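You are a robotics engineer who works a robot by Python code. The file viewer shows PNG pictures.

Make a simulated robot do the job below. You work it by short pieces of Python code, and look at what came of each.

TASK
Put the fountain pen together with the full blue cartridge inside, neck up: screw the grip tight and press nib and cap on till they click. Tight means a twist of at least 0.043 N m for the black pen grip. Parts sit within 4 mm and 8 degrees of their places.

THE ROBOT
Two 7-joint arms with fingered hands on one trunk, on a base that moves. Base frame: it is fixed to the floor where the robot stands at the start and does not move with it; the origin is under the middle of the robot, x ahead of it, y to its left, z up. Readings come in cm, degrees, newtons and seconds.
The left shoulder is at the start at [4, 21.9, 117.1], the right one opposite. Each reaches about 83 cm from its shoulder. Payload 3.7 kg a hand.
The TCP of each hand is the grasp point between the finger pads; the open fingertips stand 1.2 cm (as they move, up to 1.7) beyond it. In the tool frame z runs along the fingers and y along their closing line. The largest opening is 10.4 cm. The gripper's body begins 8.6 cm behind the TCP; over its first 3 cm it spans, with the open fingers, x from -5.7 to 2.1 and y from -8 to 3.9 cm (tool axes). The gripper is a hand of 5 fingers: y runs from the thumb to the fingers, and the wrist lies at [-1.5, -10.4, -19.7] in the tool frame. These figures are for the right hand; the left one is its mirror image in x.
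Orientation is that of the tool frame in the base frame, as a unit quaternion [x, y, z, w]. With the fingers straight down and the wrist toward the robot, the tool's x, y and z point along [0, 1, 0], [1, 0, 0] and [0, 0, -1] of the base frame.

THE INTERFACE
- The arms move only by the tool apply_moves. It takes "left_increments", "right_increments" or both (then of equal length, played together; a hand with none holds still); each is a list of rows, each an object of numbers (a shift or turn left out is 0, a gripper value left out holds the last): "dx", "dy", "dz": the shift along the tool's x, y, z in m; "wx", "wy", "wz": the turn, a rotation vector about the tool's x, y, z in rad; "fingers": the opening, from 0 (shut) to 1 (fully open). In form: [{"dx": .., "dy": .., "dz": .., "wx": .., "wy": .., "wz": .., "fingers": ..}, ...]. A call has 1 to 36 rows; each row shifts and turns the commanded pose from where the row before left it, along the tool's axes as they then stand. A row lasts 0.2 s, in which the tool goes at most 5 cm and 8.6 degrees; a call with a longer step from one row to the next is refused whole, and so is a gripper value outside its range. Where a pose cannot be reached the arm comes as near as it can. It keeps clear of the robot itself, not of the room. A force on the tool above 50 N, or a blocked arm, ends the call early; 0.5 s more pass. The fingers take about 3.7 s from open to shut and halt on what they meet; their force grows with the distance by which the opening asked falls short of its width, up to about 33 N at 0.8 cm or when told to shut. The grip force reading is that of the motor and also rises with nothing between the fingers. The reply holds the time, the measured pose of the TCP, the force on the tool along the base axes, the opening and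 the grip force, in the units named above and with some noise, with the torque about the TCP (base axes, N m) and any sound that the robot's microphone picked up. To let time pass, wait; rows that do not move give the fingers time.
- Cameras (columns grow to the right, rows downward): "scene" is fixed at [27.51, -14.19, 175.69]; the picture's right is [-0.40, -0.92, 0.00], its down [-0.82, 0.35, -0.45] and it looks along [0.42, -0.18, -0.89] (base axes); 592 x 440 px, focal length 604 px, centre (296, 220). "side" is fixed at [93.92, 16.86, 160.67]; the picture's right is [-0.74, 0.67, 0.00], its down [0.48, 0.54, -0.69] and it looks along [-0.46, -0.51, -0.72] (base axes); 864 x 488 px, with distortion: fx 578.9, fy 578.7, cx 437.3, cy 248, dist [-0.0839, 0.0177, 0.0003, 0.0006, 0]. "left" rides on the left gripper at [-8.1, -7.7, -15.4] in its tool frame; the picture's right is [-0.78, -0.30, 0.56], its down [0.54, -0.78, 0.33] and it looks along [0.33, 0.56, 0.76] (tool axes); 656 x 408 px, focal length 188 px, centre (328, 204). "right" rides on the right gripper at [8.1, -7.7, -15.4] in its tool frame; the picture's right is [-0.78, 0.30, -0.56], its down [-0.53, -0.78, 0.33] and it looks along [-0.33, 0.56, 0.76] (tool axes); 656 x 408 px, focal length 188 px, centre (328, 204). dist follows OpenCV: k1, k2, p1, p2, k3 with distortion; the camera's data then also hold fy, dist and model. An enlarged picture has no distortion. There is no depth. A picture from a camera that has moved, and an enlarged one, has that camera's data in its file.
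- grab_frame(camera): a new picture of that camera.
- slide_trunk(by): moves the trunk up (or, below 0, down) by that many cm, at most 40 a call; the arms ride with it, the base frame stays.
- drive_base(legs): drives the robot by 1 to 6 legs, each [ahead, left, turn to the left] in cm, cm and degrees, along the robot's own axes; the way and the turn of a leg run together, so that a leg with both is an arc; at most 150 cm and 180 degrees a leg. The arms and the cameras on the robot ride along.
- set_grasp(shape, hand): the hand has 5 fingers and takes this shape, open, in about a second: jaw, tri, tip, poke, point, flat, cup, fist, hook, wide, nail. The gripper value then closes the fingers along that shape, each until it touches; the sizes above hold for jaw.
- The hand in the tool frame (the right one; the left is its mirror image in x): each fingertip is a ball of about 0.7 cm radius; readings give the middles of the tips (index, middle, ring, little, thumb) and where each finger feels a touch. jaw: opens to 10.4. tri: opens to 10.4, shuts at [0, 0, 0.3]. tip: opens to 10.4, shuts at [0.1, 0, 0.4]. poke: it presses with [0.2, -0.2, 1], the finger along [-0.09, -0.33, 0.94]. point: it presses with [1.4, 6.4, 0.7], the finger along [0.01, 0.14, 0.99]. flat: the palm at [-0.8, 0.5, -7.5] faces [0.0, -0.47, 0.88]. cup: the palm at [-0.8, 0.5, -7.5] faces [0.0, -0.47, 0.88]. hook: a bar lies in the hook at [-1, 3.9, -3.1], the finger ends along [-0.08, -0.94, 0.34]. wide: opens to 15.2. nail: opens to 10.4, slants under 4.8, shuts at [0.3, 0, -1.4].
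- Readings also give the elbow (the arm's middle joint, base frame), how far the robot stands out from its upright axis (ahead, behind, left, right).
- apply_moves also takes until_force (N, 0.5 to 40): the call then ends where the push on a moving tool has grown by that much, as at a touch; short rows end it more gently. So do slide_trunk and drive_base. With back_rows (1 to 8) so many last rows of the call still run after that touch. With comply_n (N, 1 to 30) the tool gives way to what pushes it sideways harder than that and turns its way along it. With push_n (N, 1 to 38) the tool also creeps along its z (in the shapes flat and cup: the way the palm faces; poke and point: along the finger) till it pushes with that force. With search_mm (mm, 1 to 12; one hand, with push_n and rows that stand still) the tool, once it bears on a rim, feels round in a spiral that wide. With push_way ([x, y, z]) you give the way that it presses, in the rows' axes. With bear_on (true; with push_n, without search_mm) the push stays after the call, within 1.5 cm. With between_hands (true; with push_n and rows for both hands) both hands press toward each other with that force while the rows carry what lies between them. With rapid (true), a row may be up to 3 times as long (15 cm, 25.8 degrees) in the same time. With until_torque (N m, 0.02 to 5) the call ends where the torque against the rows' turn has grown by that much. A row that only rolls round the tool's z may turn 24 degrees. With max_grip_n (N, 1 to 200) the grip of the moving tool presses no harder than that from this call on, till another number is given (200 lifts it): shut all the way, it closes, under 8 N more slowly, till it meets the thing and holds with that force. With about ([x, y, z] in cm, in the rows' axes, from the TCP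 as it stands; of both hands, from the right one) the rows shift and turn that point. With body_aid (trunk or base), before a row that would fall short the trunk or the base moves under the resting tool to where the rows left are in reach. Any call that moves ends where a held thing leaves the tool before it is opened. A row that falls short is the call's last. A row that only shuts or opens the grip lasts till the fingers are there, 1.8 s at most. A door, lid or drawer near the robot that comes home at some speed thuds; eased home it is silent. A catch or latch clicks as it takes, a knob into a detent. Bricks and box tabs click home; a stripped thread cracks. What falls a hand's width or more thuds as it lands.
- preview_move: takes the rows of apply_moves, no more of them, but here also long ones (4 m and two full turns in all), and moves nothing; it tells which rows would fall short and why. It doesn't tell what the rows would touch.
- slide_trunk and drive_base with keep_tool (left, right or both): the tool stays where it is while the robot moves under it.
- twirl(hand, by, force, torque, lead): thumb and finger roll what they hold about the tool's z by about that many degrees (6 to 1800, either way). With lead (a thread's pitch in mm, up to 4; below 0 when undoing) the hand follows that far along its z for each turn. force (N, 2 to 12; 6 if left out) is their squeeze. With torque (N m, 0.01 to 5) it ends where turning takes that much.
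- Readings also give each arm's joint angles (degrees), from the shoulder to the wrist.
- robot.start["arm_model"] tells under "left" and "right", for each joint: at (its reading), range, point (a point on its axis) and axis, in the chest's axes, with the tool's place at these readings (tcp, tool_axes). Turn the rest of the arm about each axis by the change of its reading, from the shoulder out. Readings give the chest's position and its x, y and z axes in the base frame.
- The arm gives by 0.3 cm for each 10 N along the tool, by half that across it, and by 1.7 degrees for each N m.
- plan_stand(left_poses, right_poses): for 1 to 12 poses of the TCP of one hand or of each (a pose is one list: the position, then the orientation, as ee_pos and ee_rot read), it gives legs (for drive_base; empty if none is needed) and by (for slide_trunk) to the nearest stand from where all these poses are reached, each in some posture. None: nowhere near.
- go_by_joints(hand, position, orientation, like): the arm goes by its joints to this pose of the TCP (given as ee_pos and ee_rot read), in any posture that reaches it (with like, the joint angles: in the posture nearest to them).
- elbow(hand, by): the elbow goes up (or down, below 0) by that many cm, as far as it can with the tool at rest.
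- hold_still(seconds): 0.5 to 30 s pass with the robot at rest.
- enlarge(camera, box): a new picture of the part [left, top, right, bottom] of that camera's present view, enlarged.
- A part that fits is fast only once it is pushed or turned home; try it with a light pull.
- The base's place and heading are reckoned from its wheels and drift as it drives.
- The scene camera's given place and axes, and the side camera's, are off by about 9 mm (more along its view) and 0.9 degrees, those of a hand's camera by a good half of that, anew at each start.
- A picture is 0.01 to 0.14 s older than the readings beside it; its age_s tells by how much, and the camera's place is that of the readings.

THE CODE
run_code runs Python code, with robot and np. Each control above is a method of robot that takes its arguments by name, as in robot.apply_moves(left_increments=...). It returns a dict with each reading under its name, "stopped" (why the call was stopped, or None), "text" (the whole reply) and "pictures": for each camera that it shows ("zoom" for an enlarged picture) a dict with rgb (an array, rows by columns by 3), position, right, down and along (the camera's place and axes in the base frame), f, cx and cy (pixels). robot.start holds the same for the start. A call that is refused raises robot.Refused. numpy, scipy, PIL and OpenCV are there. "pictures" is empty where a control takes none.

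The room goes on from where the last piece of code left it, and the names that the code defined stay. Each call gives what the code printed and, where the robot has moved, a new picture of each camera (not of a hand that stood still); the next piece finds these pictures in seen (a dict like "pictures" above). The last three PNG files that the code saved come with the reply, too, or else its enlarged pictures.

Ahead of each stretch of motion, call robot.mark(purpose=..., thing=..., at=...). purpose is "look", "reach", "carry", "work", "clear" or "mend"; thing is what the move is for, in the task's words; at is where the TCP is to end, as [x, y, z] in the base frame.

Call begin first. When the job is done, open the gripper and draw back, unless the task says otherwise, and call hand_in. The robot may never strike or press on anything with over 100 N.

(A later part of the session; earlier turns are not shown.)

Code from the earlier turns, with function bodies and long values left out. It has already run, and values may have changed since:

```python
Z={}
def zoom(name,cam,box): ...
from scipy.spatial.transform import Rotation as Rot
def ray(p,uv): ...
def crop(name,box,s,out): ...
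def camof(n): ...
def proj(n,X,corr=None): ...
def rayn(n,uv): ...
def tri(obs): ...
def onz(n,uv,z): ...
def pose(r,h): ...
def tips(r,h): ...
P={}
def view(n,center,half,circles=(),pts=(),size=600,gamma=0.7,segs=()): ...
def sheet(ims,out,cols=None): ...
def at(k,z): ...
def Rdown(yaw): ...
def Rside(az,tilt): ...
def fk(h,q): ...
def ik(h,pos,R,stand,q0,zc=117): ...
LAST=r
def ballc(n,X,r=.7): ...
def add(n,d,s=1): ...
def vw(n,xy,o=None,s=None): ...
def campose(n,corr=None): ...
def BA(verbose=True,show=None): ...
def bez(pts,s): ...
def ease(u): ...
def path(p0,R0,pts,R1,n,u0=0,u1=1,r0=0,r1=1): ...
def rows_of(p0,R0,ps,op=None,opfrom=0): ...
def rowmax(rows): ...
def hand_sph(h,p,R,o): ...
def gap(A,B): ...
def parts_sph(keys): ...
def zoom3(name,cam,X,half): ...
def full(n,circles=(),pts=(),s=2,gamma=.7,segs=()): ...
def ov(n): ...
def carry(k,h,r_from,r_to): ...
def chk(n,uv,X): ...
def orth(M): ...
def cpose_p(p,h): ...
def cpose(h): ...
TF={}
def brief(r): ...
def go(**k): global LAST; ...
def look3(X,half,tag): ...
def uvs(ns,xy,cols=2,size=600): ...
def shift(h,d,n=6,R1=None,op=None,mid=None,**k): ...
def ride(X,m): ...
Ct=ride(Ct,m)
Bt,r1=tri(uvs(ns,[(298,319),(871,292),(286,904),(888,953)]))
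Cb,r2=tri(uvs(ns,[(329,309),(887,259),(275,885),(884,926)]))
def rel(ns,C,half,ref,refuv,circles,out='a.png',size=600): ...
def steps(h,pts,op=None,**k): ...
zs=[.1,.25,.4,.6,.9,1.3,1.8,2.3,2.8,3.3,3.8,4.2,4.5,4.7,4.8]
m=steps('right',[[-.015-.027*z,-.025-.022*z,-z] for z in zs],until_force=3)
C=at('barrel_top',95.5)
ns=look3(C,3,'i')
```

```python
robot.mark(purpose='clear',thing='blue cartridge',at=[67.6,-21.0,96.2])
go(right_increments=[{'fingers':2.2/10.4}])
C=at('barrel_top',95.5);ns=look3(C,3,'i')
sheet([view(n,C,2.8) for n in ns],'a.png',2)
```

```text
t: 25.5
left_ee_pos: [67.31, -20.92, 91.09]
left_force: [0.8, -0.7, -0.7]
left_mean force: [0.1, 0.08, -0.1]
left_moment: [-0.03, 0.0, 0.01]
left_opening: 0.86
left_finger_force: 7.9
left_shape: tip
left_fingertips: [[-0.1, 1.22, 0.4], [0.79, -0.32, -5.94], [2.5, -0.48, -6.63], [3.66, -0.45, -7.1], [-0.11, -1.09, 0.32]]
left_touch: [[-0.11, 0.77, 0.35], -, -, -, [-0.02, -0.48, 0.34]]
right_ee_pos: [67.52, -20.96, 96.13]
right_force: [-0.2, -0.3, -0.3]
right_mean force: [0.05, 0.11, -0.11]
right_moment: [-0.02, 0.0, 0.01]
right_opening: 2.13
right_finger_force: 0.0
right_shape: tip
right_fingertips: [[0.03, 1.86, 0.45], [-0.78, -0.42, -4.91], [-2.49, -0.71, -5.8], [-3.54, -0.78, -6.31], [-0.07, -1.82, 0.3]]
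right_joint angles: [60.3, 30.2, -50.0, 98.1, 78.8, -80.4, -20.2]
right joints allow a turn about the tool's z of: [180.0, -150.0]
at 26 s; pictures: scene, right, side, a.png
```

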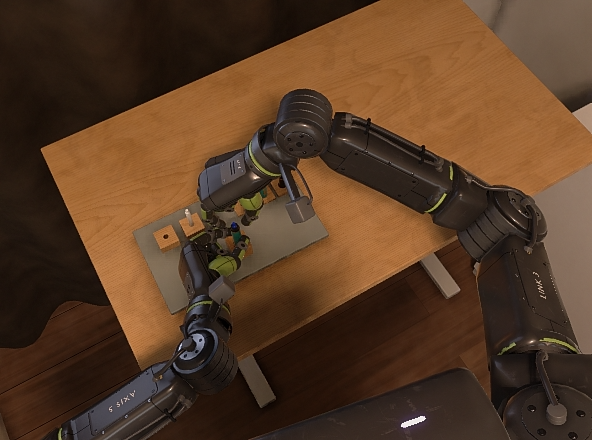

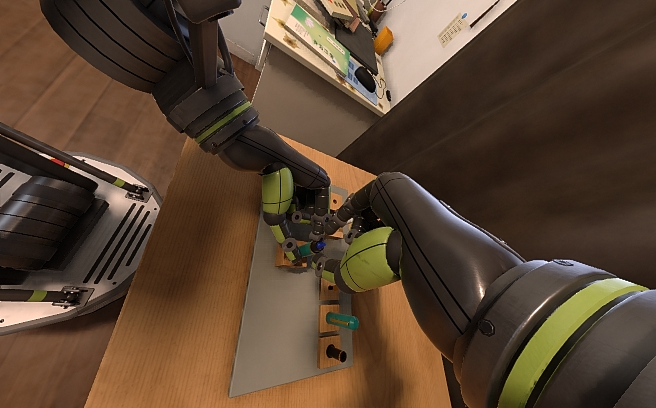

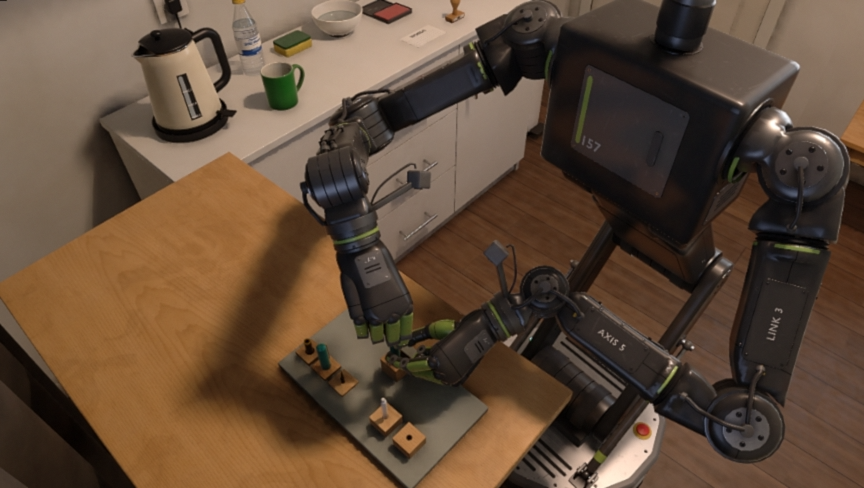

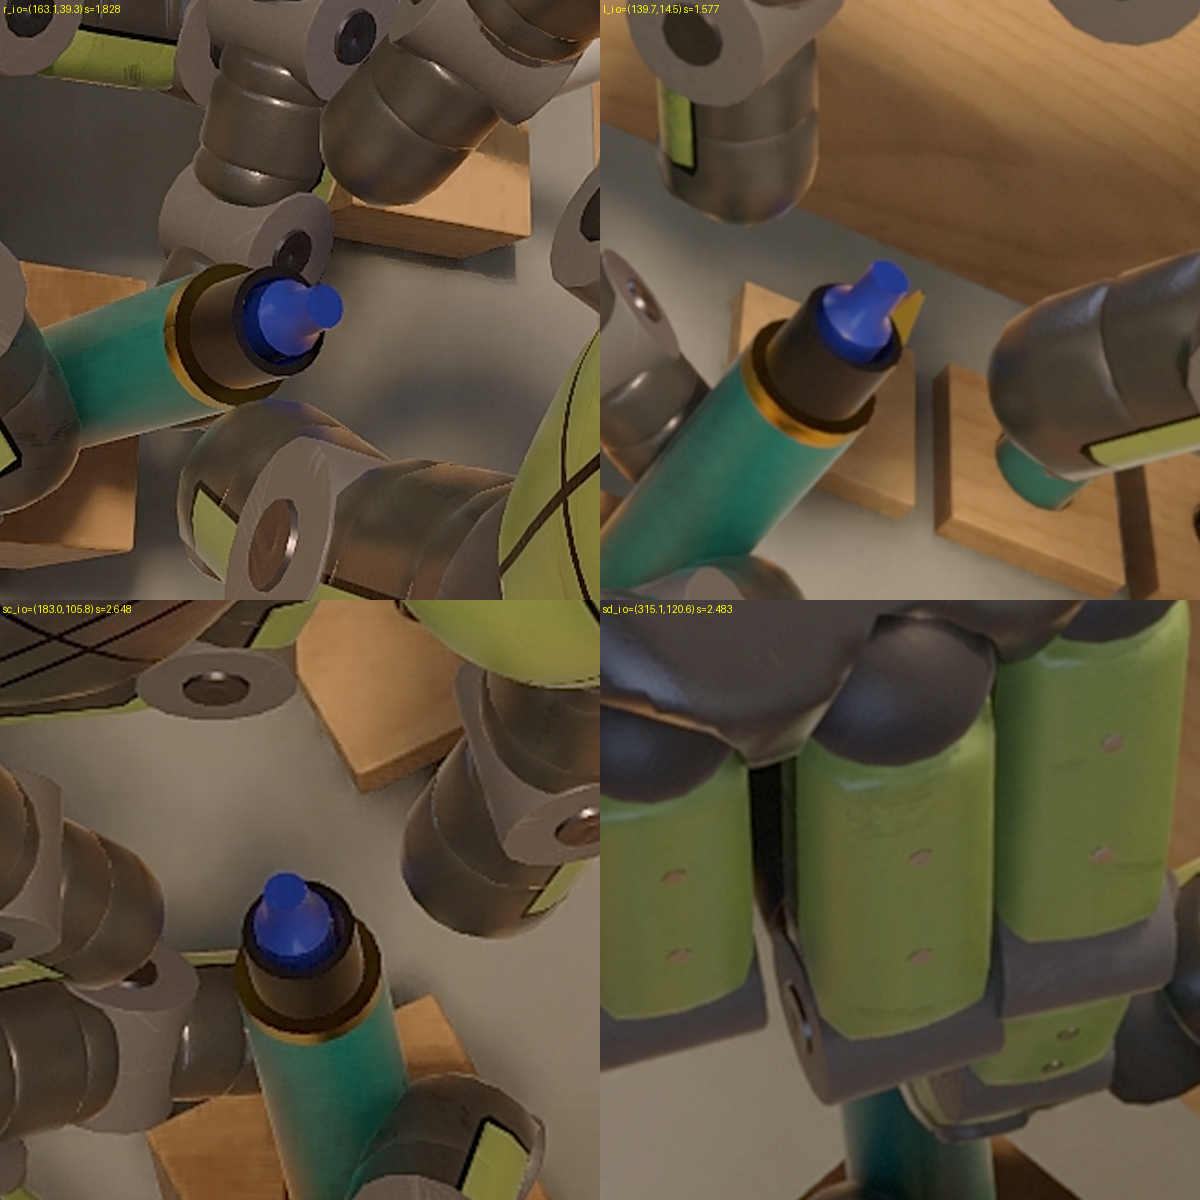

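```python
PC=np.array([-.08,.02,.4])
Ctop,res=tri(uvs(ns,[(324,305),(888,278),(285,893),None]));print('cart top',Ctop,res)
pr0,Rr0=cpose('right');pl0,Rl0=cpose('left');AL=hand_sph('left',pl0,Rl0,1.2)
Rg=Rdown(30);tg=at('grip_top',88.65)-Rg.apply(PC)
hov=tg+[0,0,2.2]
ps=path(pr0,Rr0,[pr0+[0,0,4.5],hov+[0,-.5,8],hov],Rg,17,r0=.1,r1=.85)
pp=parts_sph(['barrel_top','white_top','cap_top','nib_tip']);pp=(np.vstack([pp[0],Ctop]),np.r_[pp[1],.2])
print([(gap(AL,hand_sph('right',p,R,2.4))[0],gap(pp,hand_sph('right',p,R,2.4))[0]) for p,R in ps+[(tg,Rg)]])
rr=rows_of(pr0,Rr0,ps);print(rowmax(rr))
assert min(gap(pp,hand_sph('right',p,R,2.4))[0] for p,R in ps)>0.3
robot.mark(purpose='reach',thing='black pen grip',at=[float(v) for v in tg])
go(right_increments=rr);p,R=cpose('right');print(hov,p)
C=at('grip_top',89.5);ns=look3(C,4,'j')
sheet([view(n,C,3.6,[(P['grip_top'],.54)],[P['cap_top'],p+R.apply(TF['Rt2'])]) for n in ns],'a.png',2)
```

```text
cart top [ 67.71957982 -20.90110956  95.38319414] [0.06, 0.05, 0.09]
[(1.5, 0.8), (1.7, 0.9), (2.2, 1.1), (2.8, 1.3), (3.6, 1.7), (4.6, 2.5), (5.8, 3.7), (7.1, 5.2), (8.2, 4.7), (9.2, 3.3), (10.2, 2.3), (10.9, 1.7), (11.1, 1.5), (11.0, 1.5), (11.0, 1.6), (10.9, 1.6), (10.9, 1.6), (10.8, 1.2)]
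(np.float64(1.92), np.float64(5.52))
t: 30.0
left_ee_pos: [67.31, -20.95, 91.08]
left_force: [-0.6, 0.5, -0.4]
left_moment: [0.02, 0.01, 0.0]
left_opening: 0.86
left_finger_force: 7.8
left_shape: tip
left_fingertips: [[-0.1, 1.22, 0.4], [0.79, -0.32, -5.94], [2.5, -0.48, -6.63], [3.66, -0.45, -7.1], [-0.11, -1.09, 0.32]]
left_touch: [[-0.14, 0.74, 0.35], -, -, -, [-0.04, -0.51, 0.3]]
right_ee_pos: [75.32, -31.49, 91.06]
right_force: [-1.3, 0.2, -0.1]
right_moment: [0.02, -0.01, -0.02]
right_opening: 2.12
right_finger_force: 0.0
right_shape: tip
right_fingertips: [[0.03, 1.86, 0.45], [-0.93, -0.43, -4.73], [-2.59, -0.62, -5.58], [-3.53, -0.8, -6.22], [-0.07, -1.82, 0.3]]
right_joint angles: [54.3, 38.8, -49.4, 95.7, 55.3, -71.0, 12.8]
right joints allow a turn about the tool's z of: [170.0, -110.0]
[ 75.40976536 -31.73834954  91.25      ] [ 75.37968761 -31.49961683  91.1898338 ]
at 30 s; pictures: scene, right, side, a.png
```

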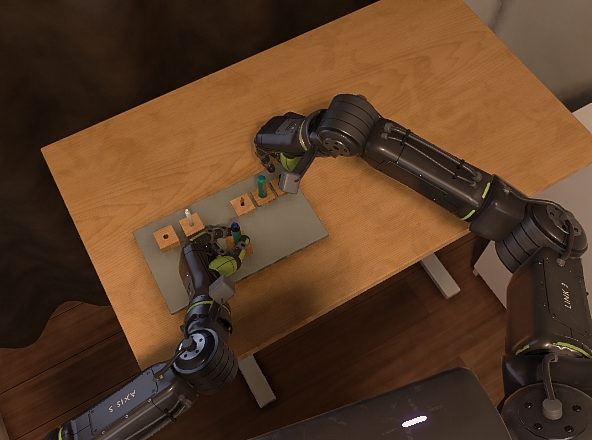

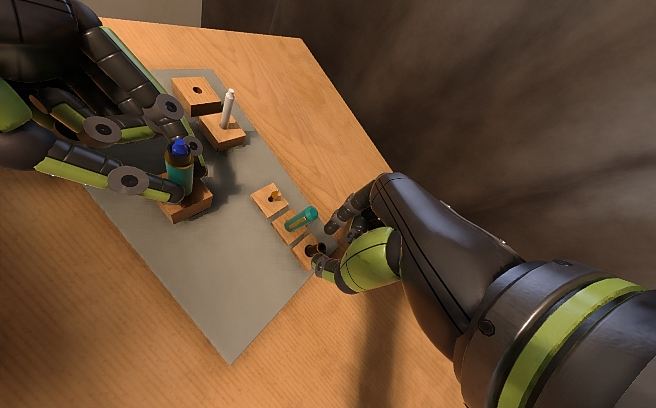

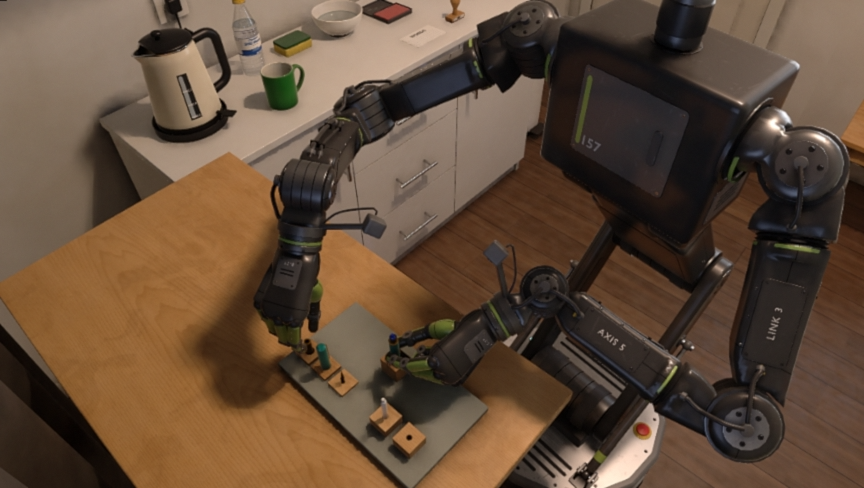

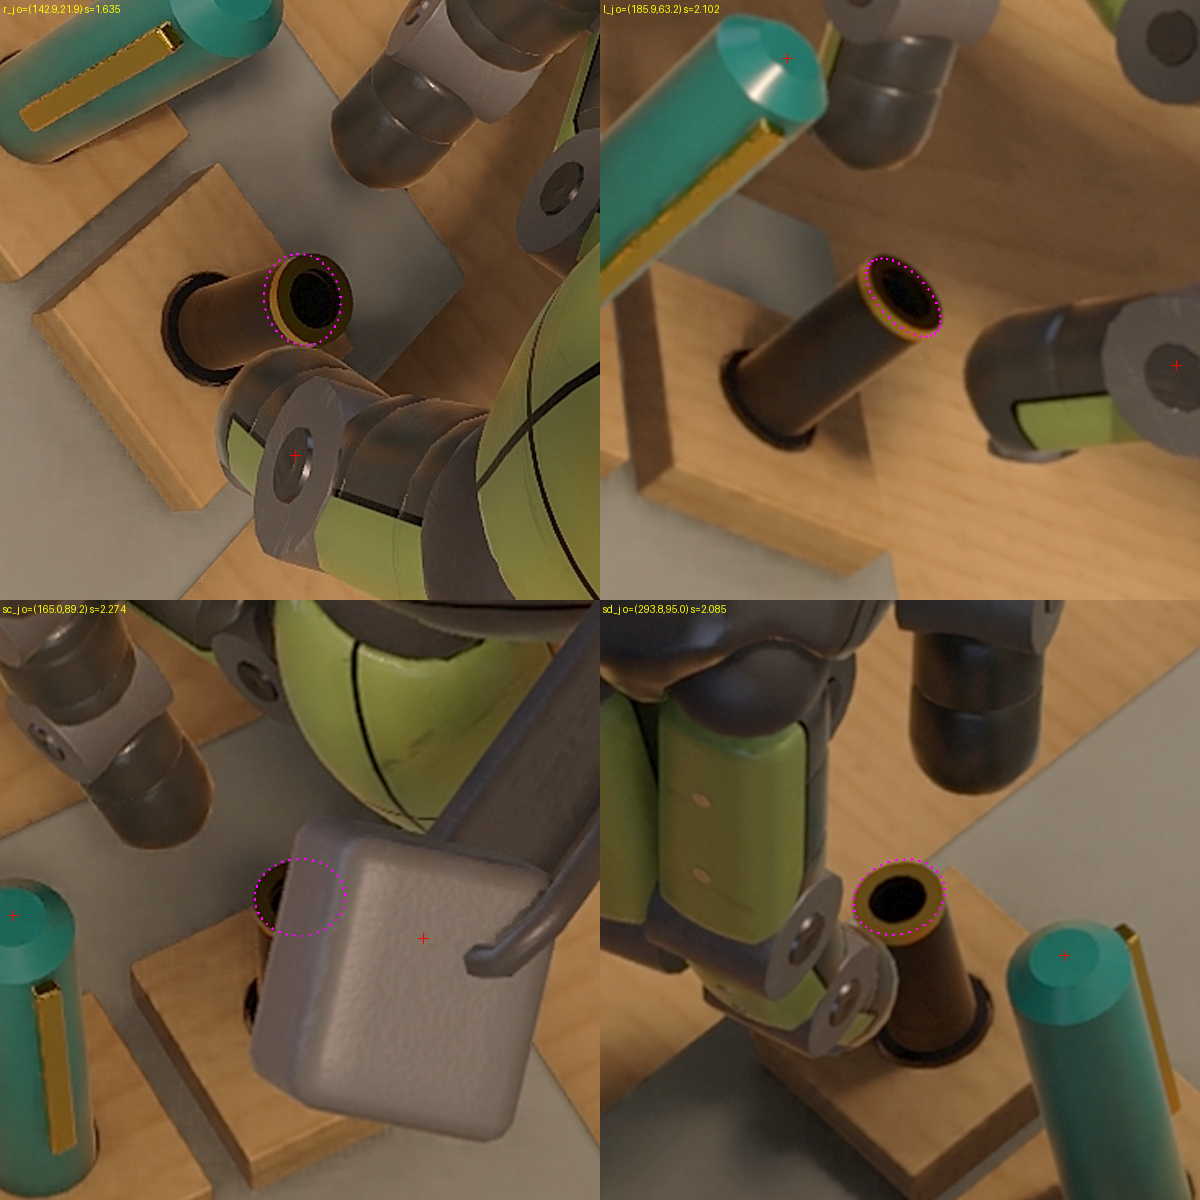

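```python
gt=uvs(ns,[(315,298),(904,293),None,(899,899)])
for nm,xy in dict(grip=[(315,298),(904,293),None,(899,899)],idx=[(385,135),(880,110),(160,795),None],th=[(283,412),(1035,385),None,(976,735)],Rm=[(560,188),(1172,40),(257,680),None],RiD=[(418,12),None,(47,741),(845,1003)]).items():
    o=uvs(ns,xy);X,res=tri(o);o2={k:v for k,v in o.items() if k[0]!='r'};X2,res2=tri(o2)
    print(nm,X.round(2),res,R.inv().apply(X-p).round(2),'| w/o right',R.inv().apply(X2-p).round(2),res2)
print(np.degrees((Rg.inv()*R).as_rotvec()))
```

```text
grip [ 75.53 -31.81  89.6 ] [0.08, 0.02, 0.06] [-0.34 -0.03  1.59] | w/o right [-0.29 -0.04  1.59] [0.01, 0.01]
idx [ 76.77 -30.57  90.87] [0.05, 0.05, 0.06] [0.11 1.67 0.32] | w/o right [0.18 1.64 0.27] [0.05, 0.05]
th [ 73.78 -32.39  90.7 ] [0.05, 0.06, 0.02] [ 0.03 -1.83  0.49] | w/o right [ 0.01 -1.87  0.52] [0.03, 0.03]
Rm [ 75.74 -31.52  94.23] [0.06, 0.02, 0.05] [-0.2   0.3  -3.04] | w/o right [-0.15  0.28 -3.04] [0.01, 0.01]
RiD [ 77.34 -29.46  91.88] [0.09, 0.04, 0.05] [ 0.79  2.72 -0.69] | w/o right [ 0.83  2.73 -0.69] [0.01, 0.01]
[ 0.00699378 -0.00547568 -0.03957305]
at 30 s; pictures: none, as the robot has not moved
```

```python
d=R.apply([-.33,0,2.1]);m=shift('right',d,6,mid=R.apply([-.33,0,.8]))
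p,R=m[2:]
C=at('grip_top',89);ns=look3(C,4,'j')
sheet([view(n,C,3,[(P['grip_top'],.54)],[p+R.apply(PC)]) for n in ns],'a.png',2)
print(R.inv().apply(np.array([75.52,-31.8,89.6])-p))
```

```text
t: 31.4
left_ee_pos: [67.3, -20.96, 91.09]
left_force: [-0.3, -0.1, -0.2]
left_moment: [0.0, 0.0, -0.01]
left_opening: 0.94
left_finger_force: 7.8
left_shape: tip
left_fingertips: [[-0.1, 1.22, 0.4], [0.79, -0.32, -5.94], [2.5, -0.48, -6.63], [3.66, -0.45, -7.1], [0.04, -1.17, 0.31]]
left_touch: [[-0.1, 0.75, 0.53], -, -, -, [0.03, -0.53, 0.3]]
right_ee_pos: [75.49, -31.81, 88.91]
right_force: [0.6, -0.2, -0.4]
right_moment: [0.01, -0.02, -0.04]
right_opening: 2.12
right_finger_force: 0.2
right_shape: tip
right_fingertips: [[0.03, 1.86, 0.45], [-0.93, -0.43, -4.73], [-2.59, -0.62, -5.58], [-3.53, -0.8, -6.22], [-0.07, -1.82, 0.3]]
right_joint angles: [52.2, 38.9, -49.8, 94.5, 54.4, -68.4, 11.8]
right joints allow a turn about the tool's z of: [170.0, -100.0]
asked [ 0.17 -0.29 -2.1 ] went [-0.03 -0.41 -2.12] now [ 75.35 -31.91  89.06] turned [-0.01  0.03 -0.03]
[ 0.00764081  0.19984127 -0.53523863]
at 31 s; pictures: scene, right, side, a.png
```

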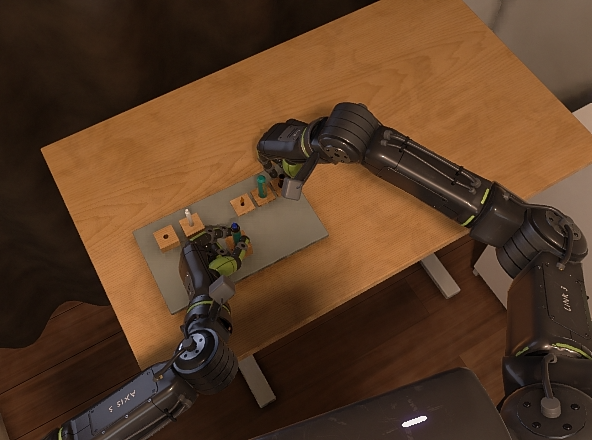

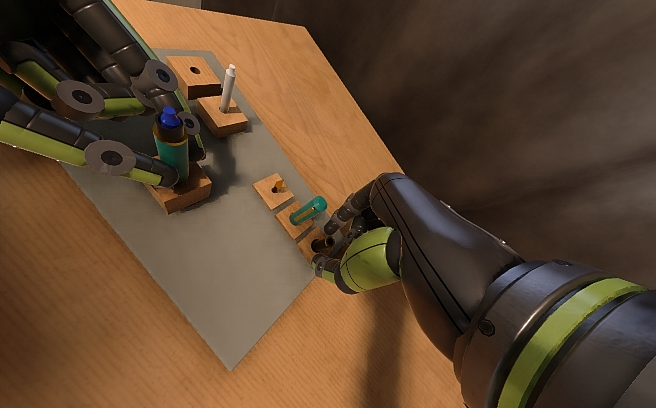

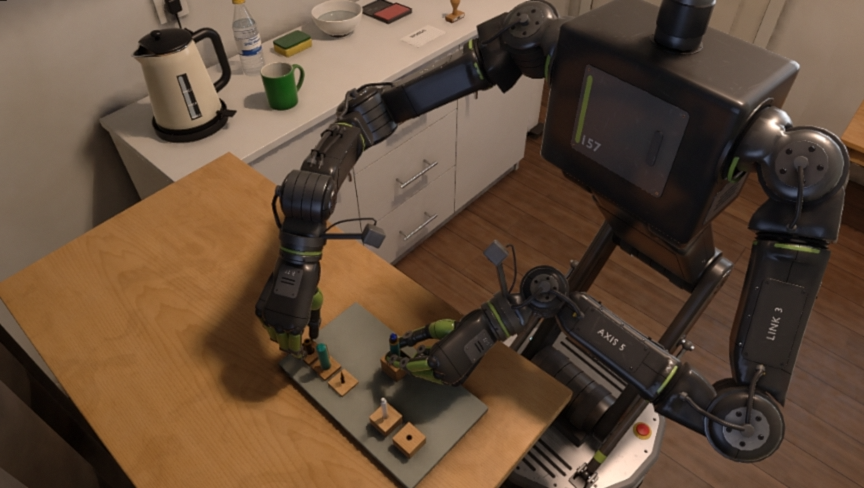

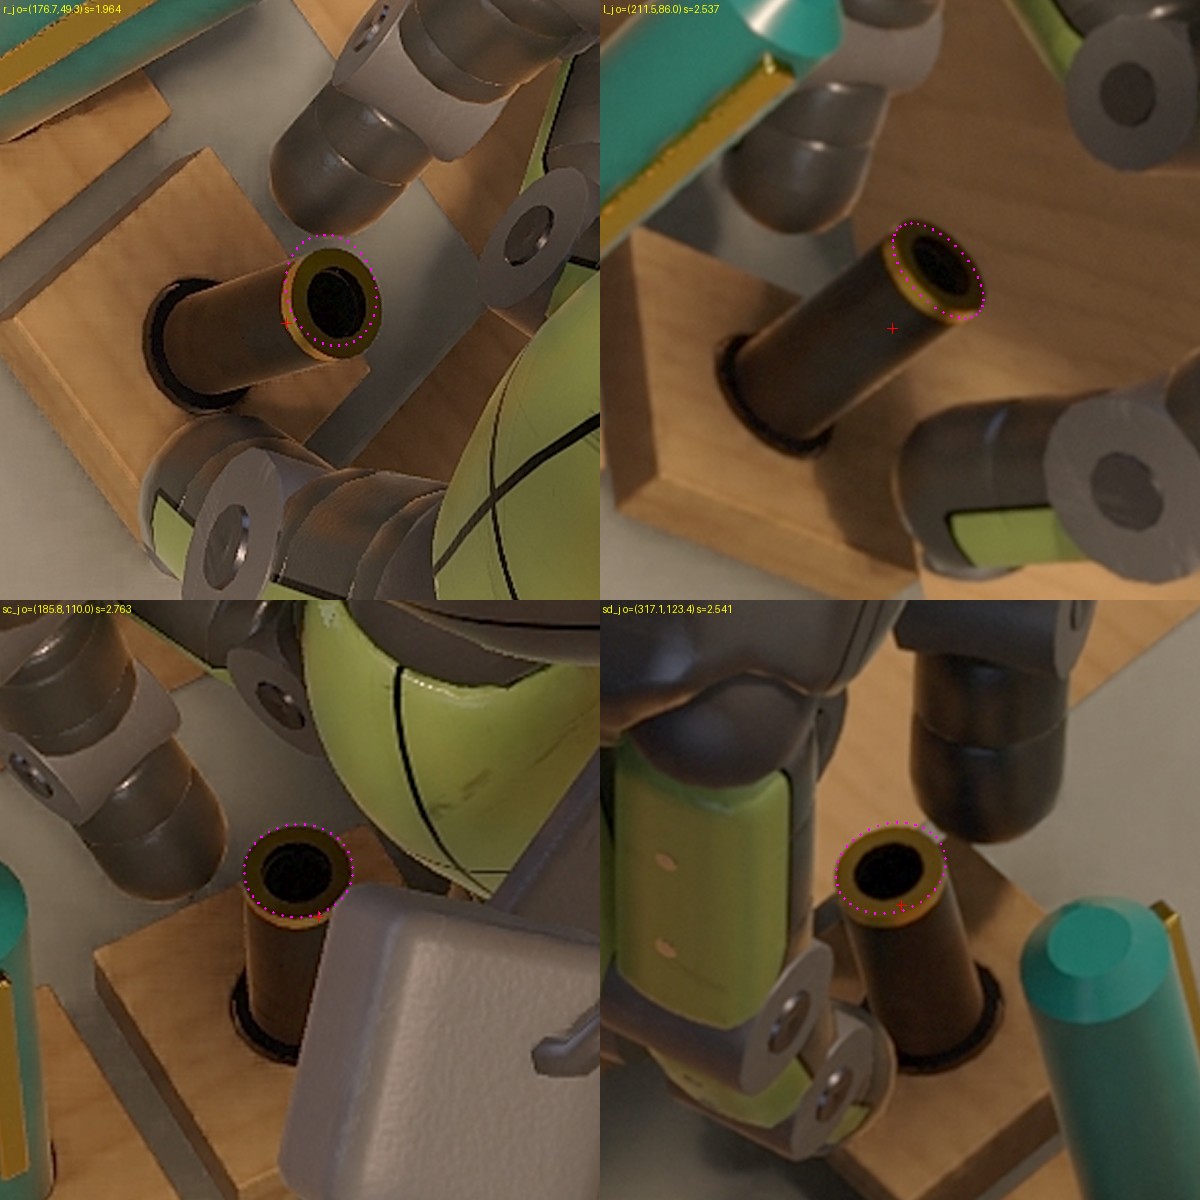

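```python
def intool(n,uv,z):
    p,R=cpose_p(Z[n],'right');o,d=rayn(n,uv);o=R.inv().apply(o-p);d=R.inv().apply(d);return o+d*(z-o[2])/d[2]
print(intool('r_j',uvs(ns,[(335,303)])['r_j'],-.55))
go(right_increments=[{'fingers':0}],max_grip_n=9)
C=at('grip_top',89);ns=look3(C,4,'j')
sheet([view(n,C,3,[(P['grip_top'],.54)]) for n in ns],'a.png',2)
```

```text
[-0.01492043  0.02564338 -0.55      ]
t: 32.9
left_ee_pos: [67.31, -20.95, 91.09]
left_force: [0.2, -0.6, 0.4]
left_mean force: [-0.14, -0.04, 0.07]
left_moment: [0.01, 0.0, -0.01]
left_opening: 0.88
left_finger_force: 8.4
left_shape: tip
left_fingertips: [[-0.1, 1.22, 0.4], [0.79, -0.32, -5.94], [2.5, -0.48, -6.63], [3.66, -0.45, -7.1], [0.04, -1.17, 0.31]]
left_touch: [[-0.11, 0.76, 0.37], -, -, -, [0.03, -0.46, 0.28]]
right_ee_pos: [75.49, -31.82, 88.92]
right_force: [0.5, 0.4, 0.1]
right_mean force: [0.07, 0.01, 0.07]
right_moment: [-0.01, 0.01, -0.03]
right_opening: 0.56
right_finger_force: 8.9
right_shape: tip
right_fingertips: [[0.05, 0.87, 0.34], [-0.89, -0.41, -5.33], [-2.45, -0.73, -6.1], [-3.6, -0.71, -6.69], [0.0, -1.13, 0.29]]
right_touch: [[0.14, 0.47, 0.43], -, -, -, [-0.01, -0.61, 0.38]]
right_joint angles: [52.2, 39.0, -49.8, 94.6, 54.4, -68.4, 11.8]
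right joints allow a turn about the tool's z of: [170.0, -100.0]
at 33 s; pictures: scene, right, side, a.png
```

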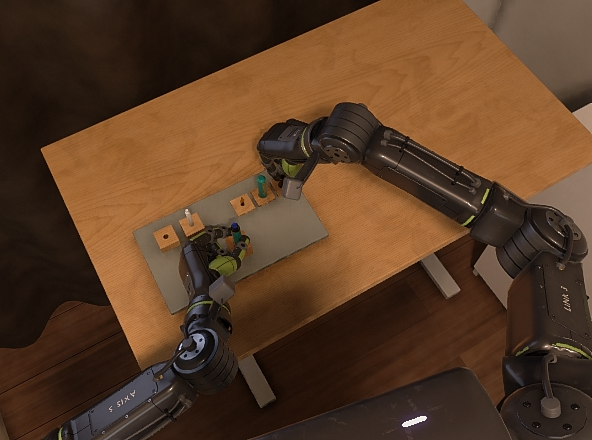

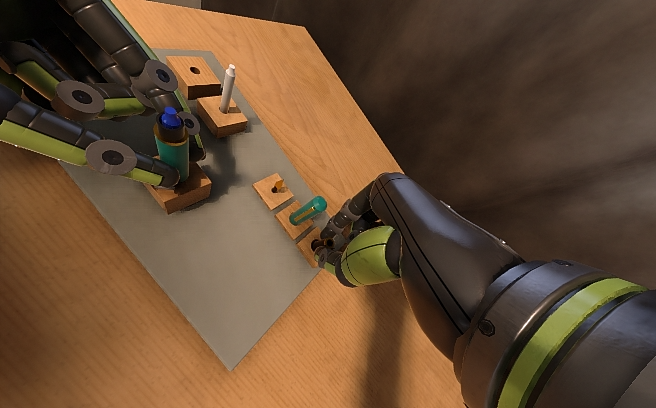

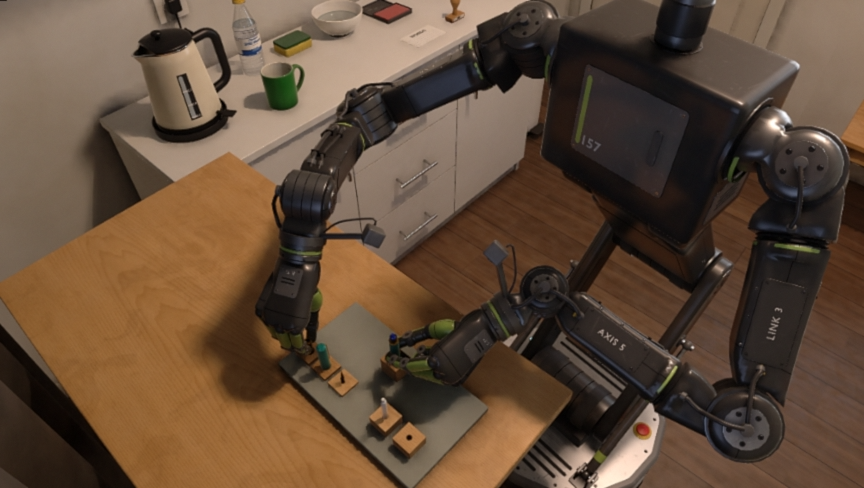

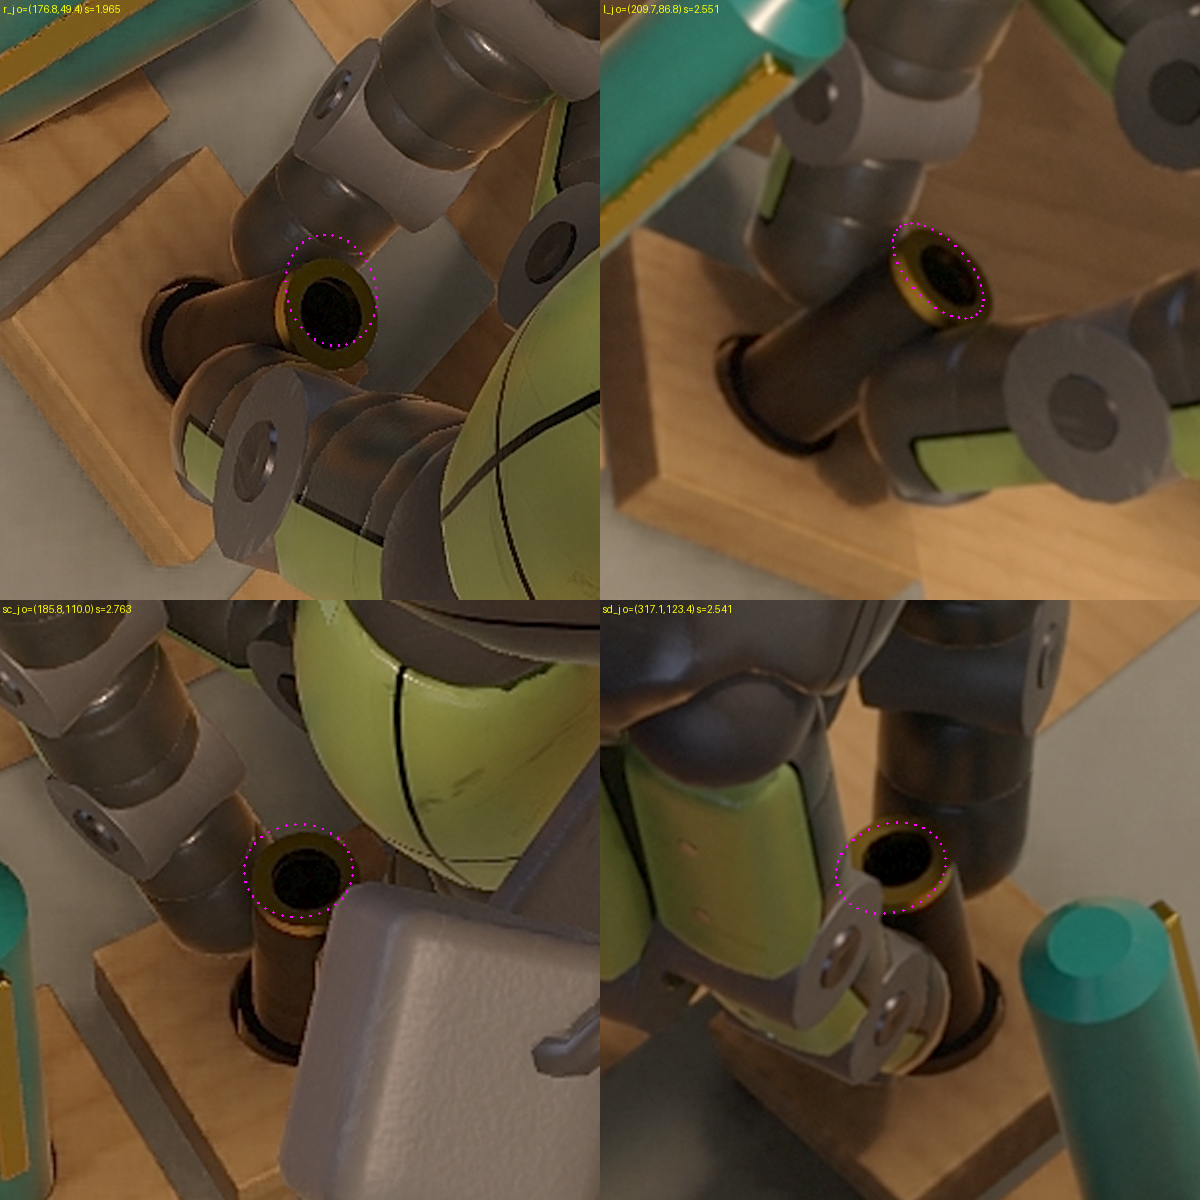

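```python
def apose(h):
    p,R=cpose(h);return (p+pose(LAST,h)[0]+[0,0,.08])/2,R
pr0,Rr0=apose('right')
Rw=Rdown(82);tgt=np.array([67.65,-20.92,99.4])-Rw.apply([0,-.1,0])
ps=path(pr0,Rr0,[pr0+[0,0,6],pr0+[-.5,0,11],tgt+[0,0,3],tgt],Rw,21,r0=.3,r1=.9)
def held(p,L,r): return (np.array([p-[0,0,z] for z in np.arange(0,L-r+.3,.2)]),np.full(len(np.arange(0,L-r+.3,.2)),r))
print([(gap(pp,held(p,3.1,.7))[0],gap(pp,hand_sph('right',p,R,.8))[0],gap(AL,hand_sph('right',p,R,.8))[0]) for p,R in ps])
rr=rows_of(pr0,Rr0,ps);print(rowmax(rr))
assert min(gap(pp,held(p,3.1,.7))[0] for p,R in ps)>0.2 and min(gap(pp,hand_sph('right',p,R,.8))[0] for p,R in ps)>0.5
robot.mark(purpose='carry',thing='black pen grip',at=[67.6,-20.9,97.2])
go(right_increments=rr);print(tgt,cpose('right')[0])
C=at('barrel_top',97);ns=look3(C,4,'k')
sheet([view(n,C,3.6) for n in ns],'a.png',2)
```

```text
[(2.2, 1.1, 10.9), (2.2, 1.1, 10.9), (2.2, 1.1, 10.9), (2.2, 1.4, 10.9), (2.1, 1.6, 10.9), (1.9, 1.5, 11.0), (1.6, 1.8, 10.9), (1.5, 2.3, 11.0), (1.8, 3.1, 10.6), (2.6, 4.1, 10.0), (3.8, 5.3, 9.4), (5.1, 6.5, 8.7), (4.6, 5.4, 7.8), (3.3, 4.5, 7.0), (2.4, 4.0, 6.3), (1.8, 3.7, 5.7), (1.4, 3.4, 5.1), (1.0, 3.2, 4.7), (0.8, 2.9, 4.4), (0.6, 2.8, 4.2), (0.5, 2.7, 4.2)]
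(np.float64(1.82), np.float64(6.46))
t: 37.3
left_ee_pos: [67.3, -20.92, 91.09]
left_force: [0.0, -0.2, 0.5]
left_moment: [0.01, 0.01, 0.01]
left_opening: 0.88
left_finger_force: 8.3
left_shape: tip
left_fingertips: [[-0.1, 1.22, 0.4], [0.79, -0.32, -5.94], [2.5, -0.48, -6.63], [3.66, -0.45, -7.1], [0.04, -1.17, 0.31]]
left_touch: [[-0.15, 0.79, 0.43], -, -, -, [-0.07, -0.47, 0.26]]
right_ee_pos: [67.67, -20.63, 99.28]
right_force: [-0.7, -1.0, 0.0]
right_moment: [-0.03, 0.02, 0.02]
right_opening: 0.57
right_finger_force: 8.9
right_shape: tip
right_fingertips: [[0.05, 0.87, 0.34], [-0.9, -0.24, -5.88], [-2.53, -0.36, -6.63], [-3.65, -0.62, -7.04], [0.11, -1.23, 0.31]]
right_touch: [[0.06, 0.38, 0.39], -, -, -, [0.09, -0.52, 0.41]]
right_joint angles: [64.5, 27.8, -48.5, 94.0, 84.3, -85.6, -26.2]
right joints allow a turn about the tool's z of: [210.0, -140.0]
[ 67.66391731 -20.82097319  99.4       ] [ 67.71455557 -20.66062166  99.40142339]
at 37 s; pictures: scene, right, side, a.png
```

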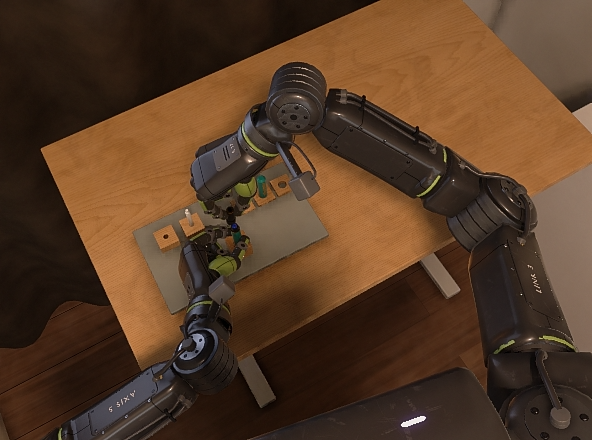

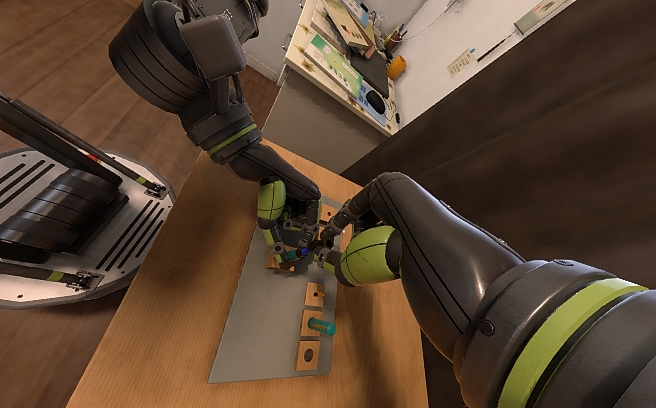

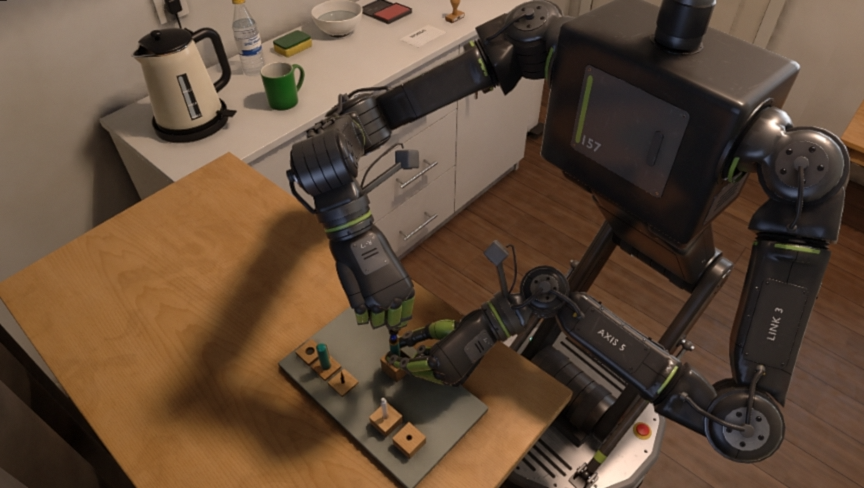

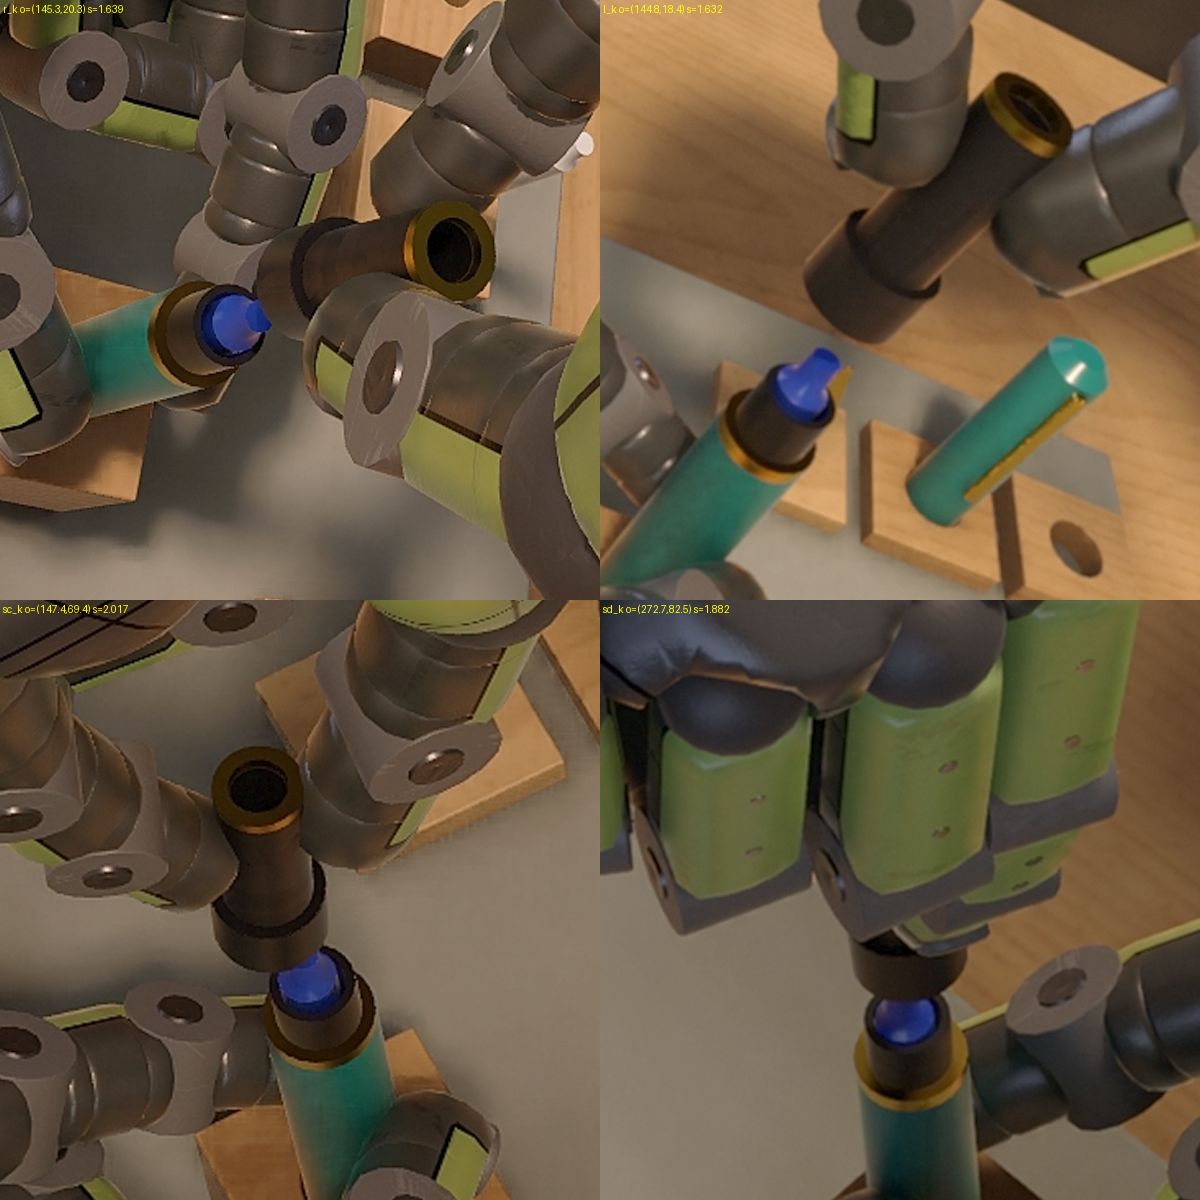

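```python
bu=uvs(ns,[(231,325),(802,396),(311,986),(906,1019)])
Bt,r1=tri(bu);print('barrel',Bt.round(2),r1)
def trirel(obs,ref,refuv):
    """triangulate with each view's offset at the reference removed"""
    return tri({n:np.array(uv)+(proj(n,ref)-np.array(refuv[n])) for n,uv in obs.items()})
Gt,r2=trirel(uvs(ns,[(455,251),(1032,110),(257,787),None]),Bt,bu);print('gtop',Gt.round(2),r2)
Gb,r3=trirel(uvs(ns,[(302,284),(849,299),(272,921),(910,953)]),Bt,bu);print('gbot',Gb.round(2),r3)
ax=(Gt-Gb)/np.linalg.norm(Gt-Gb);axb=(Bt-at('barrel_top',86.1))/8.63
print(ax,axb,Gb-Bt)
rel(ns,at('barrel_top',96.6),2.8,Bt,bu,[(Bt,.51),(Bt-.82*axb,.68),(Gb,.68,ax),(Gb+.8*ax,.68,ax),(Gt,.53,ax)])
```

```text
barrel [ 67.57 -20.9   94.73] [0.08, 0.03, 0.1, 0.01]
gtop [ 67.66 -20.78  99.84] [0.01, 0.03, 0.02]
gbot [ 67.64 -20.6   96.48] [0.05, 0.05, 0.06, 0.02]
[ 0.00736053 -0.05227354  0.99860568] [0.01519493 0.00887448 1.00028432] [0.06968274 0.30055404 1.74300559]
at 37 s; pictures: a.png
```

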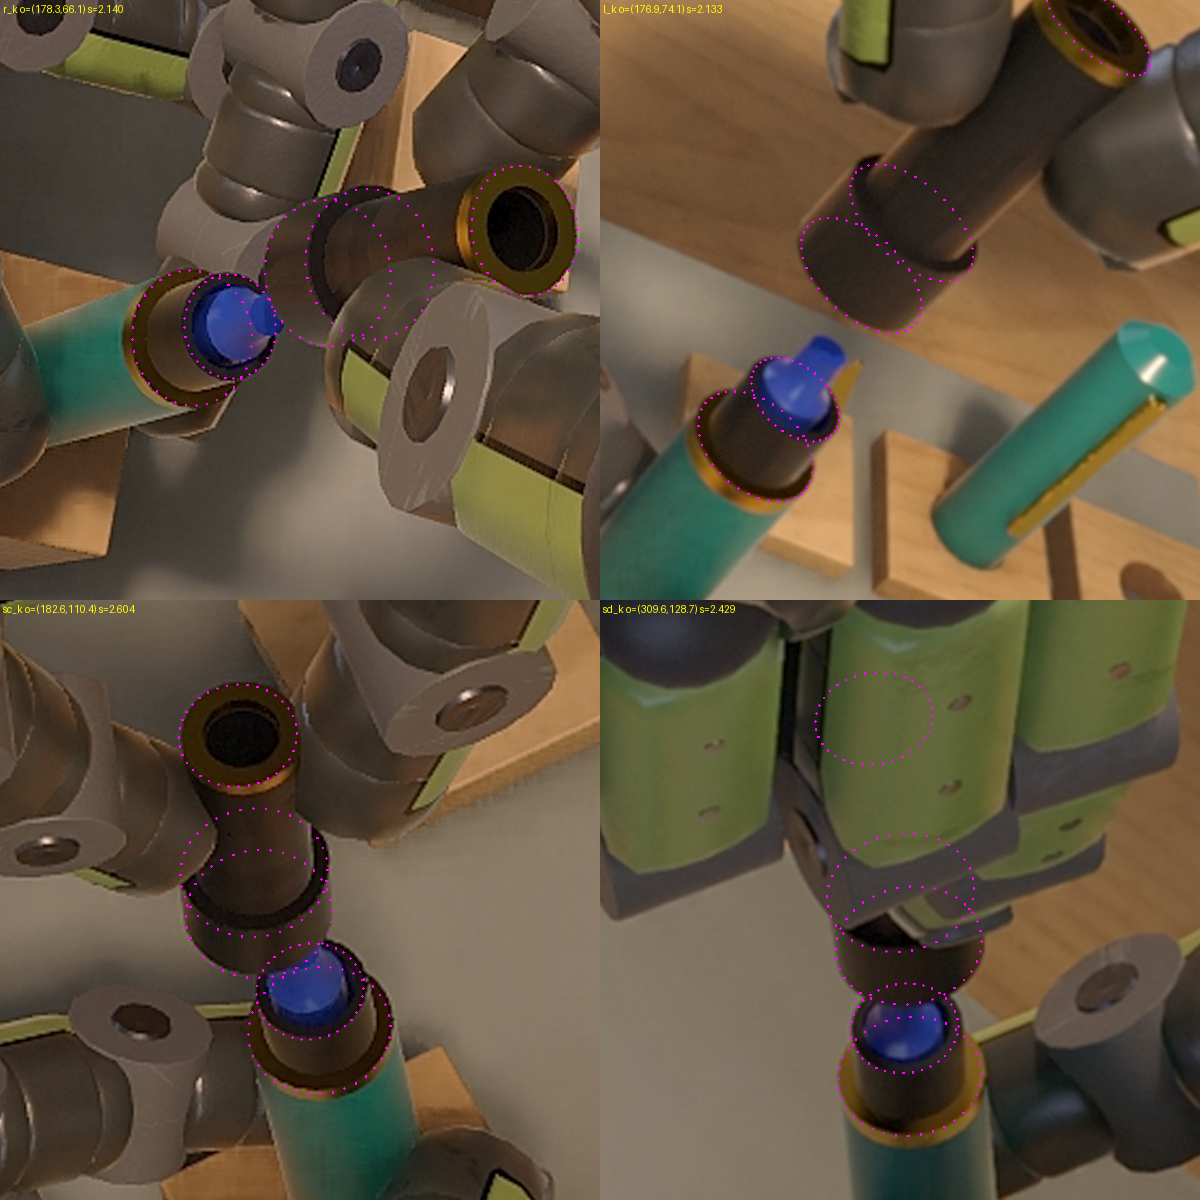

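```python
def align(X,Xt,a0,a1,frac=1,n=7,lead=.45,**k):
    p,R=cpose('right');dR=Rot.from_rotvec(frac*np.cross(a0/np.linalg.norm(a0),a1/np.linalg.norm(a1)))
    d=Xt-dR.apply(X-p)-p;mid=d*[1,1,lead]
    return shift('right',d,n,R1=dR*R,mid=mid,**k)
m=align(Gb,Bt+.28*axb,ax,axb,frac=.72)
Gb,Gt=ride(Gb,m),ride(Gt,m);ax=(Gt-Gb)/np.linalg.norm(Gt-Gb);print(Gb-Bt,ax)
C=at('barrel_top',95);ns=look3(C,2.5,'k')
sheet([view(n,C,2,[(Bt-.82*axb,.68),(Gb,.68,ax)]) for n in ns],'a.png',2)
```

```text
t: 39.1
left_ee_pos: [67.3, -20.92, 91.09]
left_force: [0.8, -0.5, 0.1]
left_moment: [-0.01, 0.03, -0.01]
left_opening: 0.88
left_finger_force: 8.4
left_shape: tip
left_fingertips: [[-0.1, 1.22, 0.4], [0.79, -0.32, -5.94], [2.5, -0.48, -6.63], [3.66, -0.45, -7.1], [0.04, -1.17, 0.31]]
left_touch: [[-0.1, 0.75, 0.44], -, -, -, [-0.08, -0.44, 0.29]]
right_ee_pos: [67.68, -20.87, 97.75]
right_force: [0.3, 0.2, 0.3]
right_moment: [0.03, -0.03, -0.01]
right_opening: 0.57
right_finger_force: 9.0
right_shape: tip
right_fingertips: [[0.05, 0.87, 0.34], [-0.9, -0.24, -5.88], [-2.53, -0.36, -6.63], [-3.65, -0.62, -7.04], [0.11, -1.23, 0.31]]
right_touch: [[0.08, 0.46, 0.35], -, -, -, [0.27, -0.61, 0.39]]
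right_joint angles: [64.2, 27.5, -50.0, 93.6, 82.7, -85.9, -26.4]
right joints allow a turn about the tool's z of: [210.0, -140.0]
asked [-0.05 -0.17 -1.46] went [-0.01 -0.33 -1.5 ] now [ 67.71 -20.99  97.9 ] turned [-2.35  0.28 -0.08]
[ 0.04682962 -0.1527408   0.24627638] [ 0.01227137 -0.01122986  0.99986164]
at 39 s; pictures: scene, right, side, a.png
```

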